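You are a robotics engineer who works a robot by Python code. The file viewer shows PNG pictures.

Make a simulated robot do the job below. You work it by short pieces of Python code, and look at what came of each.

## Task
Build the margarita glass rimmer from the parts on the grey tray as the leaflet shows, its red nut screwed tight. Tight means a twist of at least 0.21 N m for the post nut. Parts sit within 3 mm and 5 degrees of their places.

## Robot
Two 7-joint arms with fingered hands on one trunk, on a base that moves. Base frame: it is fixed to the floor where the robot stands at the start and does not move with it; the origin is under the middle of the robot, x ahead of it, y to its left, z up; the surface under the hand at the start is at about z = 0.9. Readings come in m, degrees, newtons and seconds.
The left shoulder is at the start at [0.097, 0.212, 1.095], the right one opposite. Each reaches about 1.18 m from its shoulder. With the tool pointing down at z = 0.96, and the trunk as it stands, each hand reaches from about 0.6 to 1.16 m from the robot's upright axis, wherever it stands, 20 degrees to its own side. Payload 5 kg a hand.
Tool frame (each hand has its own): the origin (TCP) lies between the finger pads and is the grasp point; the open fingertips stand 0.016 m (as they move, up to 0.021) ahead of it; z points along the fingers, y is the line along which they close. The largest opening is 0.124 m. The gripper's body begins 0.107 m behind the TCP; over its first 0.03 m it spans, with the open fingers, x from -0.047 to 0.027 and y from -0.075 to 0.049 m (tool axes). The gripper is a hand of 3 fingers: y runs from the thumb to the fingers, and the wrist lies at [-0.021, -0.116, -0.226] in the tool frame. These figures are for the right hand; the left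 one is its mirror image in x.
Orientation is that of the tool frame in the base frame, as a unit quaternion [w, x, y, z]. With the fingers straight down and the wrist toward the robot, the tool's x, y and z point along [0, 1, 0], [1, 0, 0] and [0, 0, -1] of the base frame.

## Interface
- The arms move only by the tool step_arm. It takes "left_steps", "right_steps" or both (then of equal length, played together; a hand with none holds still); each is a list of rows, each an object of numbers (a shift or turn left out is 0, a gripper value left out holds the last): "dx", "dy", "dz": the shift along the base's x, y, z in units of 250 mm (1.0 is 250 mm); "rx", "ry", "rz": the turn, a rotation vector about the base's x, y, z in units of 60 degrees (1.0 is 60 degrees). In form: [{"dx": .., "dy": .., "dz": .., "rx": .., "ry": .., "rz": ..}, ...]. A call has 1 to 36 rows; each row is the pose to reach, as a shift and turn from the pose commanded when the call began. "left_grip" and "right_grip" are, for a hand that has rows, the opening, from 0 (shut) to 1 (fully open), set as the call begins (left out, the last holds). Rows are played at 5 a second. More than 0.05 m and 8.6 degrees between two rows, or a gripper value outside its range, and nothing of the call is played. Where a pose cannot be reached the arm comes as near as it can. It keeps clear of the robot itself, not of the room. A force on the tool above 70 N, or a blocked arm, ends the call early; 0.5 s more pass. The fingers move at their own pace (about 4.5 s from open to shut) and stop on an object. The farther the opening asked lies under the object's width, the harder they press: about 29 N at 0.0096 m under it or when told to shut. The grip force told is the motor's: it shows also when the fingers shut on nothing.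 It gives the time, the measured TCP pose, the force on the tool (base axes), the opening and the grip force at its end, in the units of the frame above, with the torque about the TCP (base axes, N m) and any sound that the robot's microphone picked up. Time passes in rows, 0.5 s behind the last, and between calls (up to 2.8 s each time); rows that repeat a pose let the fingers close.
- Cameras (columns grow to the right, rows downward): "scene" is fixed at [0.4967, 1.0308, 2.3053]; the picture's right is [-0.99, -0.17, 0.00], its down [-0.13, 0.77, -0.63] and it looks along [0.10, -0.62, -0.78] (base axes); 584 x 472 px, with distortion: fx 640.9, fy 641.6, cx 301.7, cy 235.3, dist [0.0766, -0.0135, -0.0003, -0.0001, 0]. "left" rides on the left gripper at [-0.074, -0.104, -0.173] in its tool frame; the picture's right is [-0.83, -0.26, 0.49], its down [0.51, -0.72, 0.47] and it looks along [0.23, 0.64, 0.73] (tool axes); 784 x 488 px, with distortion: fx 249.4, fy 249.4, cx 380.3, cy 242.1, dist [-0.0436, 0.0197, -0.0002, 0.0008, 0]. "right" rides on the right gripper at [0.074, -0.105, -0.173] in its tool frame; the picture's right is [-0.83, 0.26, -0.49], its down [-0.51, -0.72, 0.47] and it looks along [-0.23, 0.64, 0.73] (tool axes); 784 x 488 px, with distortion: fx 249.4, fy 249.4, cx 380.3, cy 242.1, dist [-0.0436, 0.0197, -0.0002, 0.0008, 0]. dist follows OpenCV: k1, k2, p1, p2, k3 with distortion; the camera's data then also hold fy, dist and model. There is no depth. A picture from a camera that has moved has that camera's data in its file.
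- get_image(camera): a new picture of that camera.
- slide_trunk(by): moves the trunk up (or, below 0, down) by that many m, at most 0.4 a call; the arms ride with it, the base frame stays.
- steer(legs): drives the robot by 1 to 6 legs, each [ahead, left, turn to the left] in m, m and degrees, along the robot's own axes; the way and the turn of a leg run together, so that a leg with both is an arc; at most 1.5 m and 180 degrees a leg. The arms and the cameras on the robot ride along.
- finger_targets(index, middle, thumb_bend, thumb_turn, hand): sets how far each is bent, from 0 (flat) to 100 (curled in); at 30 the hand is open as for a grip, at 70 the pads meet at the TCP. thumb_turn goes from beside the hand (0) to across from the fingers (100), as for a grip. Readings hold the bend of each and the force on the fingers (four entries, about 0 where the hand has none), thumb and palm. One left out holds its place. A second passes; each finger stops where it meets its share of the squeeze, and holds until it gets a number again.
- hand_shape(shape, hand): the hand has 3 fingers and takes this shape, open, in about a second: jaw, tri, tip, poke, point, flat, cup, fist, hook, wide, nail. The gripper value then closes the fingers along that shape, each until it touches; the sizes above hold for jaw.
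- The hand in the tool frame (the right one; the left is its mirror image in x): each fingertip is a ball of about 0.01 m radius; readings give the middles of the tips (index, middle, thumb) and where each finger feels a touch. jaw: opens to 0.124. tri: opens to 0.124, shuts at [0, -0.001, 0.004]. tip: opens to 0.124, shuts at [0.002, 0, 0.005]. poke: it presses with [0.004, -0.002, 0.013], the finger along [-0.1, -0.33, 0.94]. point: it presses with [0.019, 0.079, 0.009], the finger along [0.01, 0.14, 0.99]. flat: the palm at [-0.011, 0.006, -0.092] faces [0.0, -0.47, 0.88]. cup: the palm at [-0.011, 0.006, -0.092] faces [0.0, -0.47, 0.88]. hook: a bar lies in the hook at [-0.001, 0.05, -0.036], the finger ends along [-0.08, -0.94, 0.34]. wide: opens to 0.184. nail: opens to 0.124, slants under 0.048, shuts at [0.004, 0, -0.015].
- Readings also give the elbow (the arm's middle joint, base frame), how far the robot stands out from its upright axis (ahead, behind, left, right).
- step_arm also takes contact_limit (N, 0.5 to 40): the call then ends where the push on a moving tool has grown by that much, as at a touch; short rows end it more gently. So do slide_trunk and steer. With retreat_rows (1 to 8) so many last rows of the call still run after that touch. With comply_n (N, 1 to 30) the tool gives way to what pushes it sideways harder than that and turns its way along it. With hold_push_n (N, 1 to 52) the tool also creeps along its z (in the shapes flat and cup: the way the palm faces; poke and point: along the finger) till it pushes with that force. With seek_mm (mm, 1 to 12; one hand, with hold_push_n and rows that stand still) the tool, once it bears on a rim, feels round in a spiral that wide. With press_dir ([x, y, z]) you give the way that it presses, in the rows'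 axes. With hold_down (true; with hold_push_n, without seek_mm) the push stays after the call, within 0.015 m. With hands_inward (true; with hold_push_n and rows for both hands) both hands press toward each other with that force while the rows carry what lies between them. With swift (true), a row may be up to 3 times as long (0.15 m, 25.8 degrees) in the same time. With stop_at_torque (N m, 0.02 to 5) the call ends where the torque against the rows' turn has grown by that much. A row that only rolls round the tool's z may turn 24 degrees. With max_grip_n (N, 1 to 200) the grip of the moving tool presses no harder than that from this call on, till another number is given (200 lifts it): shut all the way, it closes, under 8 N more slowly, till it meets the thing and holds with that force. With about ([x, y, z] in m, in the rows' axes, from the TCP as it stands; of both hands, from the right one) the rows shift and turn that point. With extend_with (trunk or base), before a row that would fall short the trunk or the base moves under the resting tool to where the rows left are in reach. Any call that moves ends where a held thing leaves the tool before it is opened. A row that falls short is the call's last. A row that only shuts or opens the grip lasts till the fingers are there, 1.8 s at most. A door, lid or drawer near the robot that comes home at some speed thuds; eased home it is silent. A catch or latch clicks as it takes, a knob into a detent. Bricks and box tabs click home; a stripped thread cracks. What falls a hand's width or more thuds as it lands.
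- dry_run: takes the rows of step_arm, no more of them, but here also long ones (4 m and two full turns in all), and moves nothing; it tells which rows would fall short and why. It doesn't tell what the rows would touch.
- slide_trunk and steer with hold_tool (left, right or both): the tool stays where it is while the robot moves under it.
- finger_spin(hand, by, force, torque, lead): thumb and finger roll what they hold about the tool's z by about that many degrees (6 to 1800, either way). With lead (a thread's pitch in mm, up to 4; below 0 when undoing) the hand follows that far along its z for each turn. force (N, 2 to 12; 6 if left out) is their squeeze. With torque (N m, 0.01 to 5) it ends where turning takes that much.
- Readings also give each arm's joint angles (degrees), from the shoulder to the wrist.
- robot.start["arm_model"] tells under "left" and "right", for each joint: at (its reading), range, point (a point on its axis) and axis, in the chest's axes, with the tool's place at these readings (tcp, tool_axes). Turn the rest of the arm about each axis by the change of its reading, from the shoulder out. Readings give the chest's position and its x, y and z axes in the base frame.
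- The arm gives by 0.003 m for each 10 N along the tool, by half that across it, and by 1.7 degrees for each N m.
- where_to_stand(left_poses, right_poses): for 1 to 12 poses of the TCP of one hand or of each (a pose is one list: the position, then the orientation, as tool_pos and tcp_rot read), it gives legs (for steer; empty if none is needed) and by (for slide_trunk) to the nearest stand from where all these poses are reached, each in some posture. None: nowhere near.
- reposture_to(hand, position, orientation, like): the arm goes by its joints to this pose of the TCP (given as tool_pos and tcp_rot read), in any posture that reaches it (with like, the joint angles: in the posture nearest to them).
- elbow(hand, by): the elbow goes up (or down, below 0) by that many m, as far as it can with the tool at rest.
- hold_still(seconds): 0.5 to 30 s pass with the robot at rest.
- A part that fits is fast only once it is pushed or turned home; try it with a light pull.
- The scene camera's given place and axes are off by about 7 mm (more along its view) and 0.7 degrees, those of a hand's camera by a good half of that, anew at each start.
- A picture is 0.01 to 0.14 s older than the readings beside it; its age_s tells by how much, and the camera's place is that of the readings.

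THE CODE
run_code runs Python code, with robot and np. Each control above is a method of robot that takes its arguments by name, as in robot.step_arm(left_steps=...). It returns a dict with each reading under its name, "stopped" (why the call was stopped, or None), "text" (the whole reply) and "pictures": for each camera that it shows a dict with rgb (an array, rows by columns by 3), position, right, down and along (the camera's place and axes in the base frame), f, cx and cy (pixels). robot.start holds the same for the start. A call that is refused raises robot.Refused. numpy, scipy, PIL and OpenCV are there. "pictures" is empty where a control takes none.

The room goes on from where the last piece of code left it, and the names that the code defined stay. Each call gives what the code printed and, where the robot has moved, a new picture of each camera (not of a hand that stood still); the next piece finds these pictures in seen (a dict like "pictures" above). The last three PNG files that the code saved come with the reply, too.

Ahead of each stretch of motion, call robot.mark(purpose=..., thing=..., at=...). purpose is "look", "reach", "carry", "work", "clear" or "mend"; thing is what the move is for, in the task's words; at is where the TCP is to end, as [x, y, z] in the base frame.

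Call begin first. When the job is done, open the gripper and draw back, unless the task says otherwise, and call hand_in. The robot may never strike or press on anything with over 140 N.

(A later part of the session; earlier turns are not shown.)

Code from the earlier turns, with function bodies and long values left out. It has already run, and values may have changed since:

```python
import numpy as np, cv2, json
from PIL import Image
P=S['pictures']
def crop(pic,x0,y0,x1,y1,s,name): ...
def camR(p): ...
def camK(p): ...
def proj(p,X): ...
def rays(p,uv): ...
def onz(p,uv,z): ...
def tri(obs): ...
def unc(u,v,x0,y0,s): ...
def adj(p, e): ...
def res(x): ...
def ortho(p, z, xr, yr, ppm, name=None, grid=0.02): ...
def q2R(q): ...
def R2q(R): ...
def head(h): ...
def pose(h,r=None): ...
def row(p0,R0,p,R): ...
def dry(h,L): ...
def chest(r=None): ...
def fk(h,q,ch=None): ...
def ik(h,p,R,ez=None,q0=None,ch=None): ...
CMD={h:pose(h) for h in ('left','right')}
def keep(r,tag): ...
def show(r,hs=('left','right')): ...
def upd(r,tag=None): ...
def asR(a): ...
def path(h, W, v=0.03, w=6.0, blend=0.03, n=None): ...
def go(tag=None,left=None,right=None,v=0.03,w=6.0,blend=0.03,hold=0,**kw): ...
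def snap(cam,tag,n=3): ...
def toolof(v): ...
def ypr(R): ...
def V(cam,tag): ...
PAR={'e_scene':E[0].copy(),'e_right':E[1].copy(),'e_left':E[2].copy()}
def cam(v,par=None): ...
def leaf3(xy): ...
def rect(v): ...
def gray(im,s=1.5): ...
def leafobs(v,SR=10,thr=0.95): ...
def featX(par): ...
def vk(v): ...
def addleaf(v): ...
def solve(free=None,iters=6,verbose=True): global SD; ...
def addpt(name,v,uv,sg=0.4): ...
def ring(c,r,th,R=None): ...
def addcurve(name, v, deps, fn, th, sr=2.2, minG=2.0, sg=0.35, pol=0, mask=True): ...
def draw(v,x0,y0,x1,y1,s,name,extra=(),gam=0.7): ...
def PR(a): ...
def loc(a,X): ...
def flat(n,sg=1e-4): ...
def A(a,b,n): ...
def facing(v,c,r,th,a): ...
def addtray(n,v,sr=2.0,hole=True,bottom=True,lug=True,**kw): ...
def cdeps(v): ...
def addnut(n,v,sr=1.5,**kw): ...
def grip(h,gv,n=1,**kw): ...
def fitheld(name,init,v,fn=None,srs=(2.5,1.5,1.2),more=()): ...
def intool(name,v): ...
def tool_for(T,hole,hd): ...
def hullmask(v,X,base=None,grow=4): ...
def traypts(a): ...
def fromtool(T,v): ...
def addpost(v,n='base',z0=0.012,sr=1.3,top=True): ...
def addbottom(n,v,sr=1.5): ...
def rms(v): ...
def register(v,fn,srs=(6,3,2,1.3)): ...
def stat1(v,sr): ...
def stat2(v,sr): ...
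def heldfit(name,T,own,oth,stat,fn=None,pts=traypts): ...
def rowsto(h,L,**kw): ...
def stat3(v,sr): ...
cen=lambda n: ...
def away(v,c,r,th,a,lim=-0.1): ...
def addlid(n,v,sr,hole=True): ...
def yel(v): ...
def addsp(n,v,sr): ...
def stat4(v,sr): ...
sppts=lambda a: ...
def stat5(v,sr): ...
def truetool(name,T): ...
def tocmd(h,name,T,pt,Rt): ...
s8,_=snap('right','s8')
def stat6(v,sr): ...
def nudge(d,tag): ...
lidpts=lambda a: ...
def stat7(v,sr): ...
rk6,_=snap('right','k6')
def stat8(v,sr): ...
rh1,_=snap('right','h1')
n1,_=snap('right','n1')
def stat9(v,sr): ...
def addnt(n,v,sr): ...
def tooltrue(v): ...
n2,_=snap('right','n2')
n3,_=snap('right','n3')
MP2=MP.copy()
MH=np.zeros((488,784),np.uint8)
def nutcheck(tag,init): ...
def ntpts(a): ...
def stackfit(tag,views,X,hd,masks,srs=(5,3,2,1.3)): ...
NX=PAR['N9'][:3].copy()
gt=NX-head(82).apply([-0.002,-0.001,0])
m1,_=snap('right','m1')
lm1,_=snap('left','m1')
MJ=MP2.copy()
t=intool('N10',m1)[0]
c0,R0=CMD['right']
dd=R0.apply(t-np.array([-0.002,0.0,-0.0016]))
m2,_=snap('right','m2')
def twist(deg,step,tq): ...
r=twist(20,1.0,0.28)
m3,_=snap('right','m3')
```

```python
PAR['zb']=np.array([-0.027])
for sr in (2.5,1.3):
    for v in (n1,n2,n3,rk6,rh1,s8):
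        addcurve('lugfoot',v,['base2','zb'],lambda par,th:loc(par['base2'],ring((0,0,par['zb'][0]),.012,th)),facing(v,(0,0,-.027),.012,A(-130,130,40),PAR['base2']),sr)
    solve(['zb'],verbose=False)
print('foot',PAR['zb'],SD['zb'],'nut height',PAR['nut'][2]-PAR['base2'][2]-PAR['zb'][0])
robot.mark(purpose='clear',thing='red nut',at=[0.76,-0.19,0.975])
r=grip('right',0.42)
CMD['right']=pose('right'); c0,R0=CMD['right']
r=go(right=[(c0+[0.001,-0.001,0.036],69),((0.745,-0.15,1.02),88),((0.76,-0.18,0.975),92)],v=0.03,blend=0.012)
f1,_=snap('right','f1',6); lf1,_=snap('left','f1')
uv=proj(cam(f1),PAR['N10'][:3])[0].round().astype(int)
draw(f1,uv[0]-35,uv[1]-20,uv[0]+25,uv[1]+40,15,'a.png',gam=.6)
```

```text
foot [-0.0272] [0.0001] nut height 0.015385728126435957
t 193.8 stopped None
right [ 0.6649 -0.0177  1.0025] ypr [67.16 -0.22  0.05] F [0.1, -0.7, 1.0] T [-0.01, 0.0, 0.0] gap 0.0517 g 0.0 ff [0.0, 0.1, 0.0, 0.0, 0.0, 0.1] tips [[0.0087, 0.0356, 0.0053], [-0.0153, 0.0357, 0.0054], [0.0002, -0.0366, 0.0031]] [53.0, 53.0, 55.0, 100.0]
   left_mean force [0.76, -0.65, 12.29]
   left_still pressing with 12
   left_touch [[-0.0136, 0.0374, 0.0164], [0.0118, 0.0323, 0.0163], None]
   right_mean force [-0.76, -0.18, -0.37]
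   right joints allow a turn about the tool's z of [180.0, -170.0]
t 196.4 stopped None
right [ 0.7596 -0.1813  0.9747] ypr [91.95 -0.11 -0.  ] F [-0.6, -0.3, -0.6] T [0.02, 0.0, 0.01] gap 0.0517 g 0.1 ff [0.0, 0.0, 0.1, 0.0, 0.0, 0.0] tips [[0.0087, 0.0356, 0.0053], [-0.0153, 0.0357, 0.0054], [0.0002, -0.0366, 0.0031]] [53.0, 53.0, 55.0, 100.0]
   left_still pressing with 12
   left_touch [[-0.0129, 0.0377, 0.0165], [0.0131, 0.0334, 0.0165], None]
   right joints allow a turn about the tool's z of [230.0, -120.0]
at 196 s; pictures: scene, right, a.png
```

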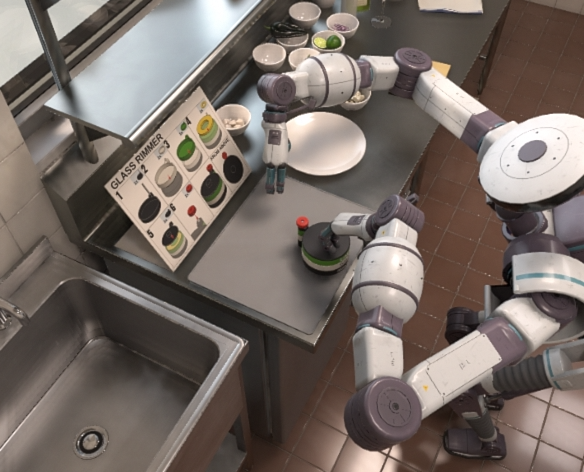

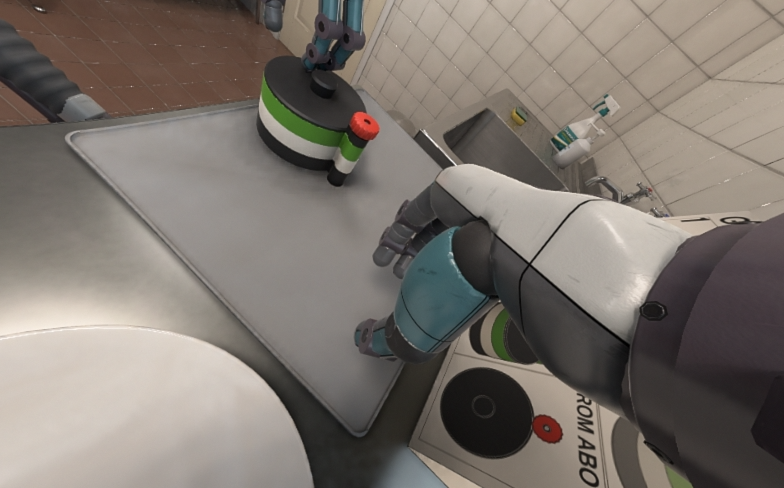

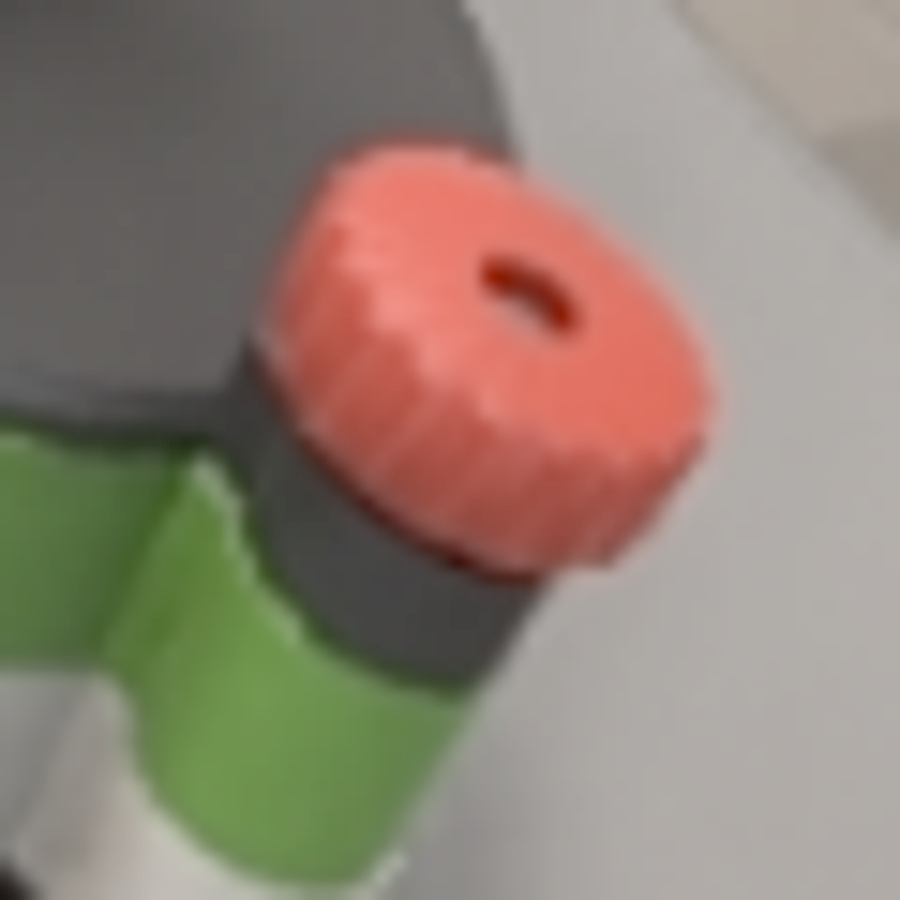

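```python
robot.mark(purpose='clear',thing='lid',at=[0.55,0.16,1.08])
CMD['left']=pose('left'); c0,R0=CMD['left']
r=go(left=[(c0+[-0.003,0.002,0.05],-17),((0.55,0.16,1.08),-10)],v=0.022,blend=0.02)
f2,_=snap('right','f2',5); lf2,_=snap('left','f2',5); sf2,_=snap('scene','f2',4)
for v in (f2,lf2): addleaf(v); cdeps(v)
N=stackfit('11',[f2,lf2],PAR['N10'][:3],PAR['B10'][3],[MP2,MH],srs=(4,3,2,1.3))
draw(f2,240,40,400,200,6,'a.png',gam=.6); uv=proj(cam(lf2),cen('G11'))[0].round().astype(int); draw(lf2,uv[0]-80,uv[1]-80,uv[0]+80,uv[1]+80,6,'b.png',gam=.6)
Image.fromarray(np.hstack([P['scene']['rgb'][:360,80:480],sf2['rgb'][:360,80:480]])).resize((1600,720),Image.BICUBIC).save('c.png')
```

```text
t 198.8 stopped None
left [0.5494 0.1612 1.0754] ypr [-10.14   1.06  -0.01] F [0.2, 0.1, 0.1] T [-0.05, 0.02, 0.03] gap 0.0515 g 0.1 ff [0.1, 0.0, 0.0, 0.0, 0.0, 0.0] tips [[-0.0089, 0.0356, 0.0045], [0.016, 0.0357, 0.005], [0.0004, -0.0372, 0.0042]] [53.0, 53.0, 53.0, 100.0]
   left joints allow a turn about the tool's z of [230.0, -100.0]
rightf2 2 leaf points
leftf2 39 leaf points
B [ 0.665  -0.0192  0.9319] -27.25 centre-base [0. 0. 0.] sd deg 0.21
W [ 0.6654 -0.0191  0.9539] -26.73 centre-base [ 0.0842 -0.5143 21.9131] sd deg 0.21
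G [ 0.6654 -0.0196  0.976 ] -27.04 centre-base [ 0.2866 -0.5725 44.1816] sd deg 0.21
L [ 0.6647 -0.0191  0.9878] -27.28 centre-base [-0.2704  0.1893 56.0487] sd deg 0.38
nut [ 0.665  -0.0192  1.0038] [1.6361 0.0644] over lug 0.015994078540784273
{'pr_n_rightf2': 0.8, 'leaf_rightf2': 0.7, 'L11O_rightf2': 0.5, 'L11B_rightf2': 0.5, 'L11K_rightf2': 1.0, 'L11F_rightf2': 0.9, 'G11B_rightf2': 0.3, 'G11LB_rightf2': 0.5, 'W11B_rightf2': 0.3, 'W11LB_rightf2': 0.3, 'B11B_rightf2': 0.3, 'N11T_rightf2': 0.5, 'N11B_rightf2': 0.8, 'N11H_rightf2': 1.1}
{'pr_n_leftf2': 0.7, 'leaf_leftf2': 0.3, 'L11O_leftf2': 0.5, 'L11B_leftf2': 1.4, 'L11K_leftf2': 0.7, 'L11F_leftf2': 0.5, 'G11B_leftf2': 0.6, 'W11B_leftf2': 0.3, 'B11B_leftf2': 0.7, 'N11T_leftf2': 0.6, 'N11B_leftf2': 1.0, 'N11H_leftf2': 0.7}
at 199 s; pictures: scene, left, a.png, b.png, c.png
```

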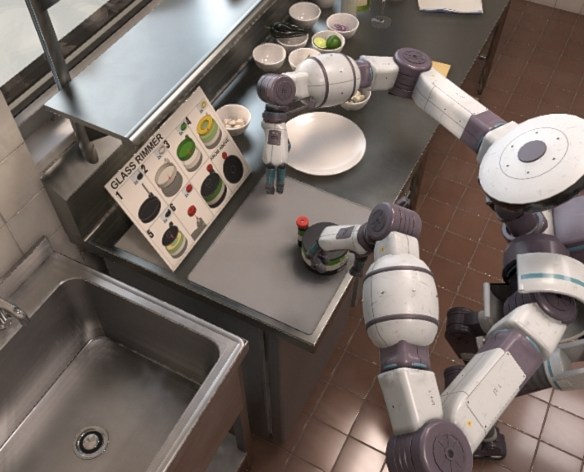

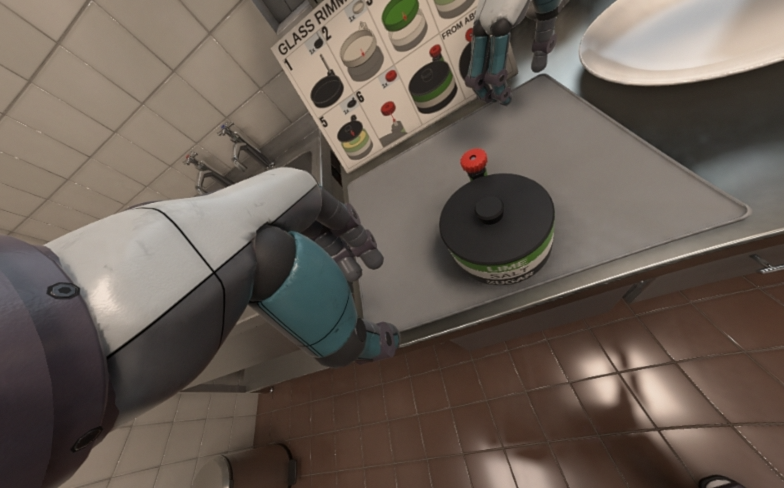

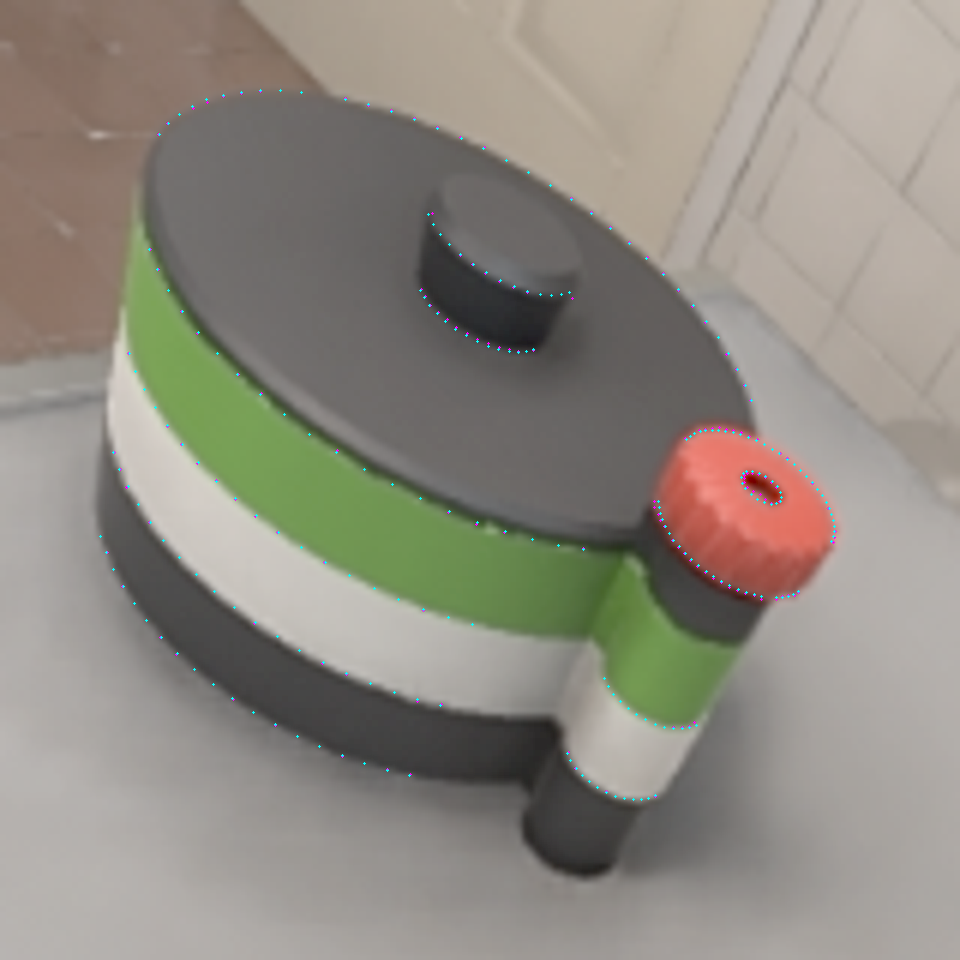

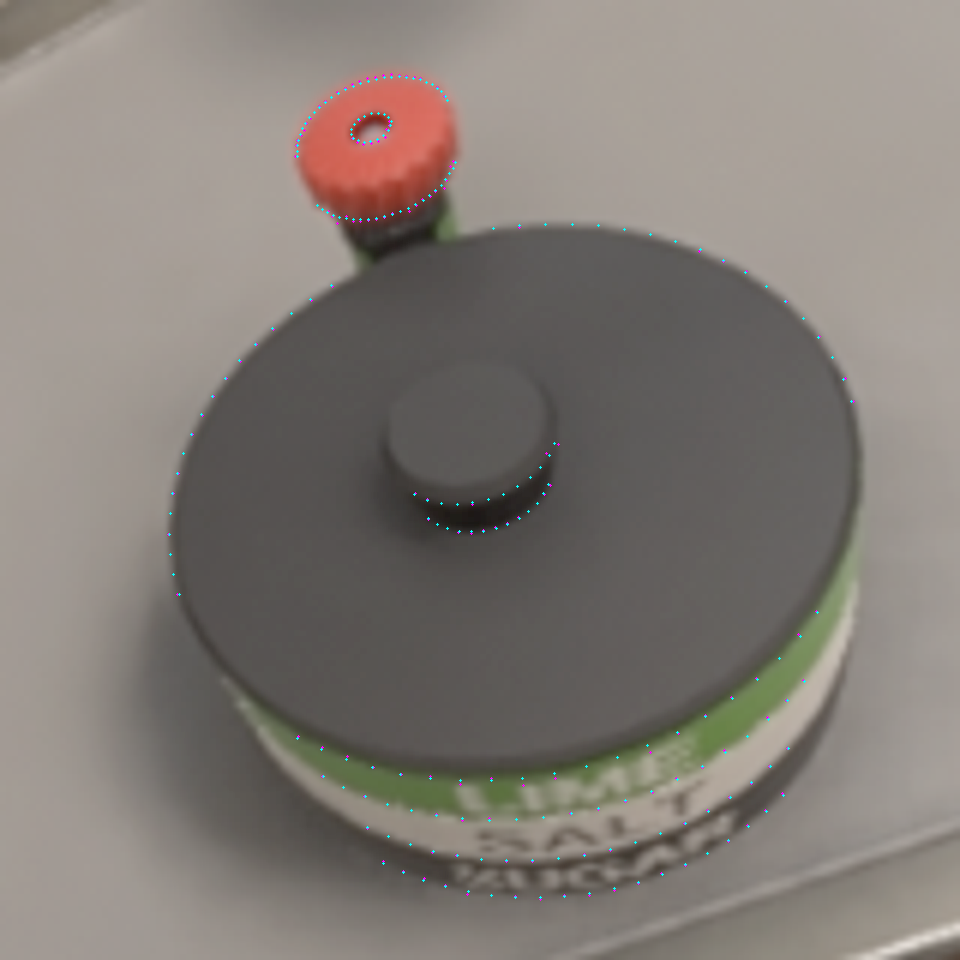

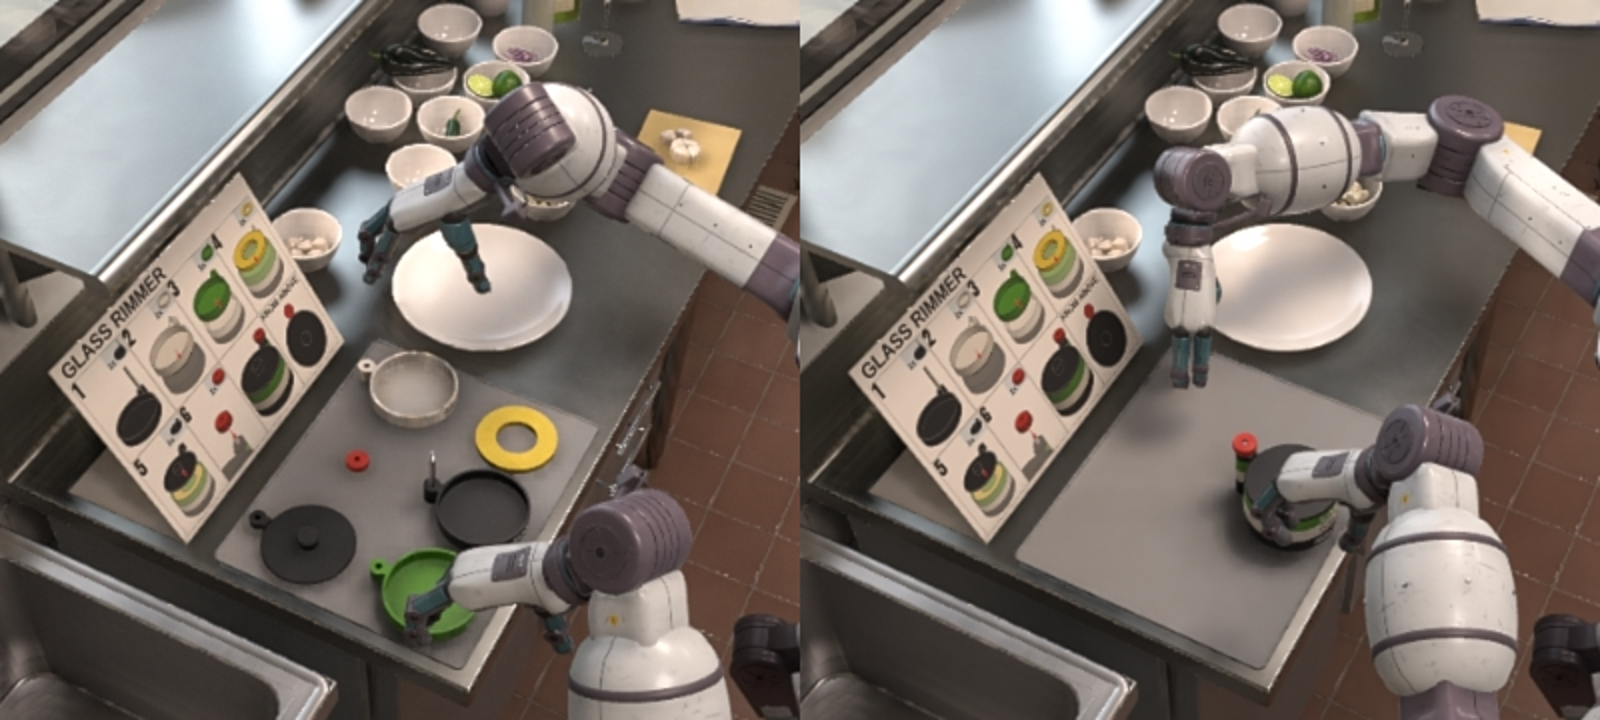

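Request:
hand_in()

```text
Handed in.
```

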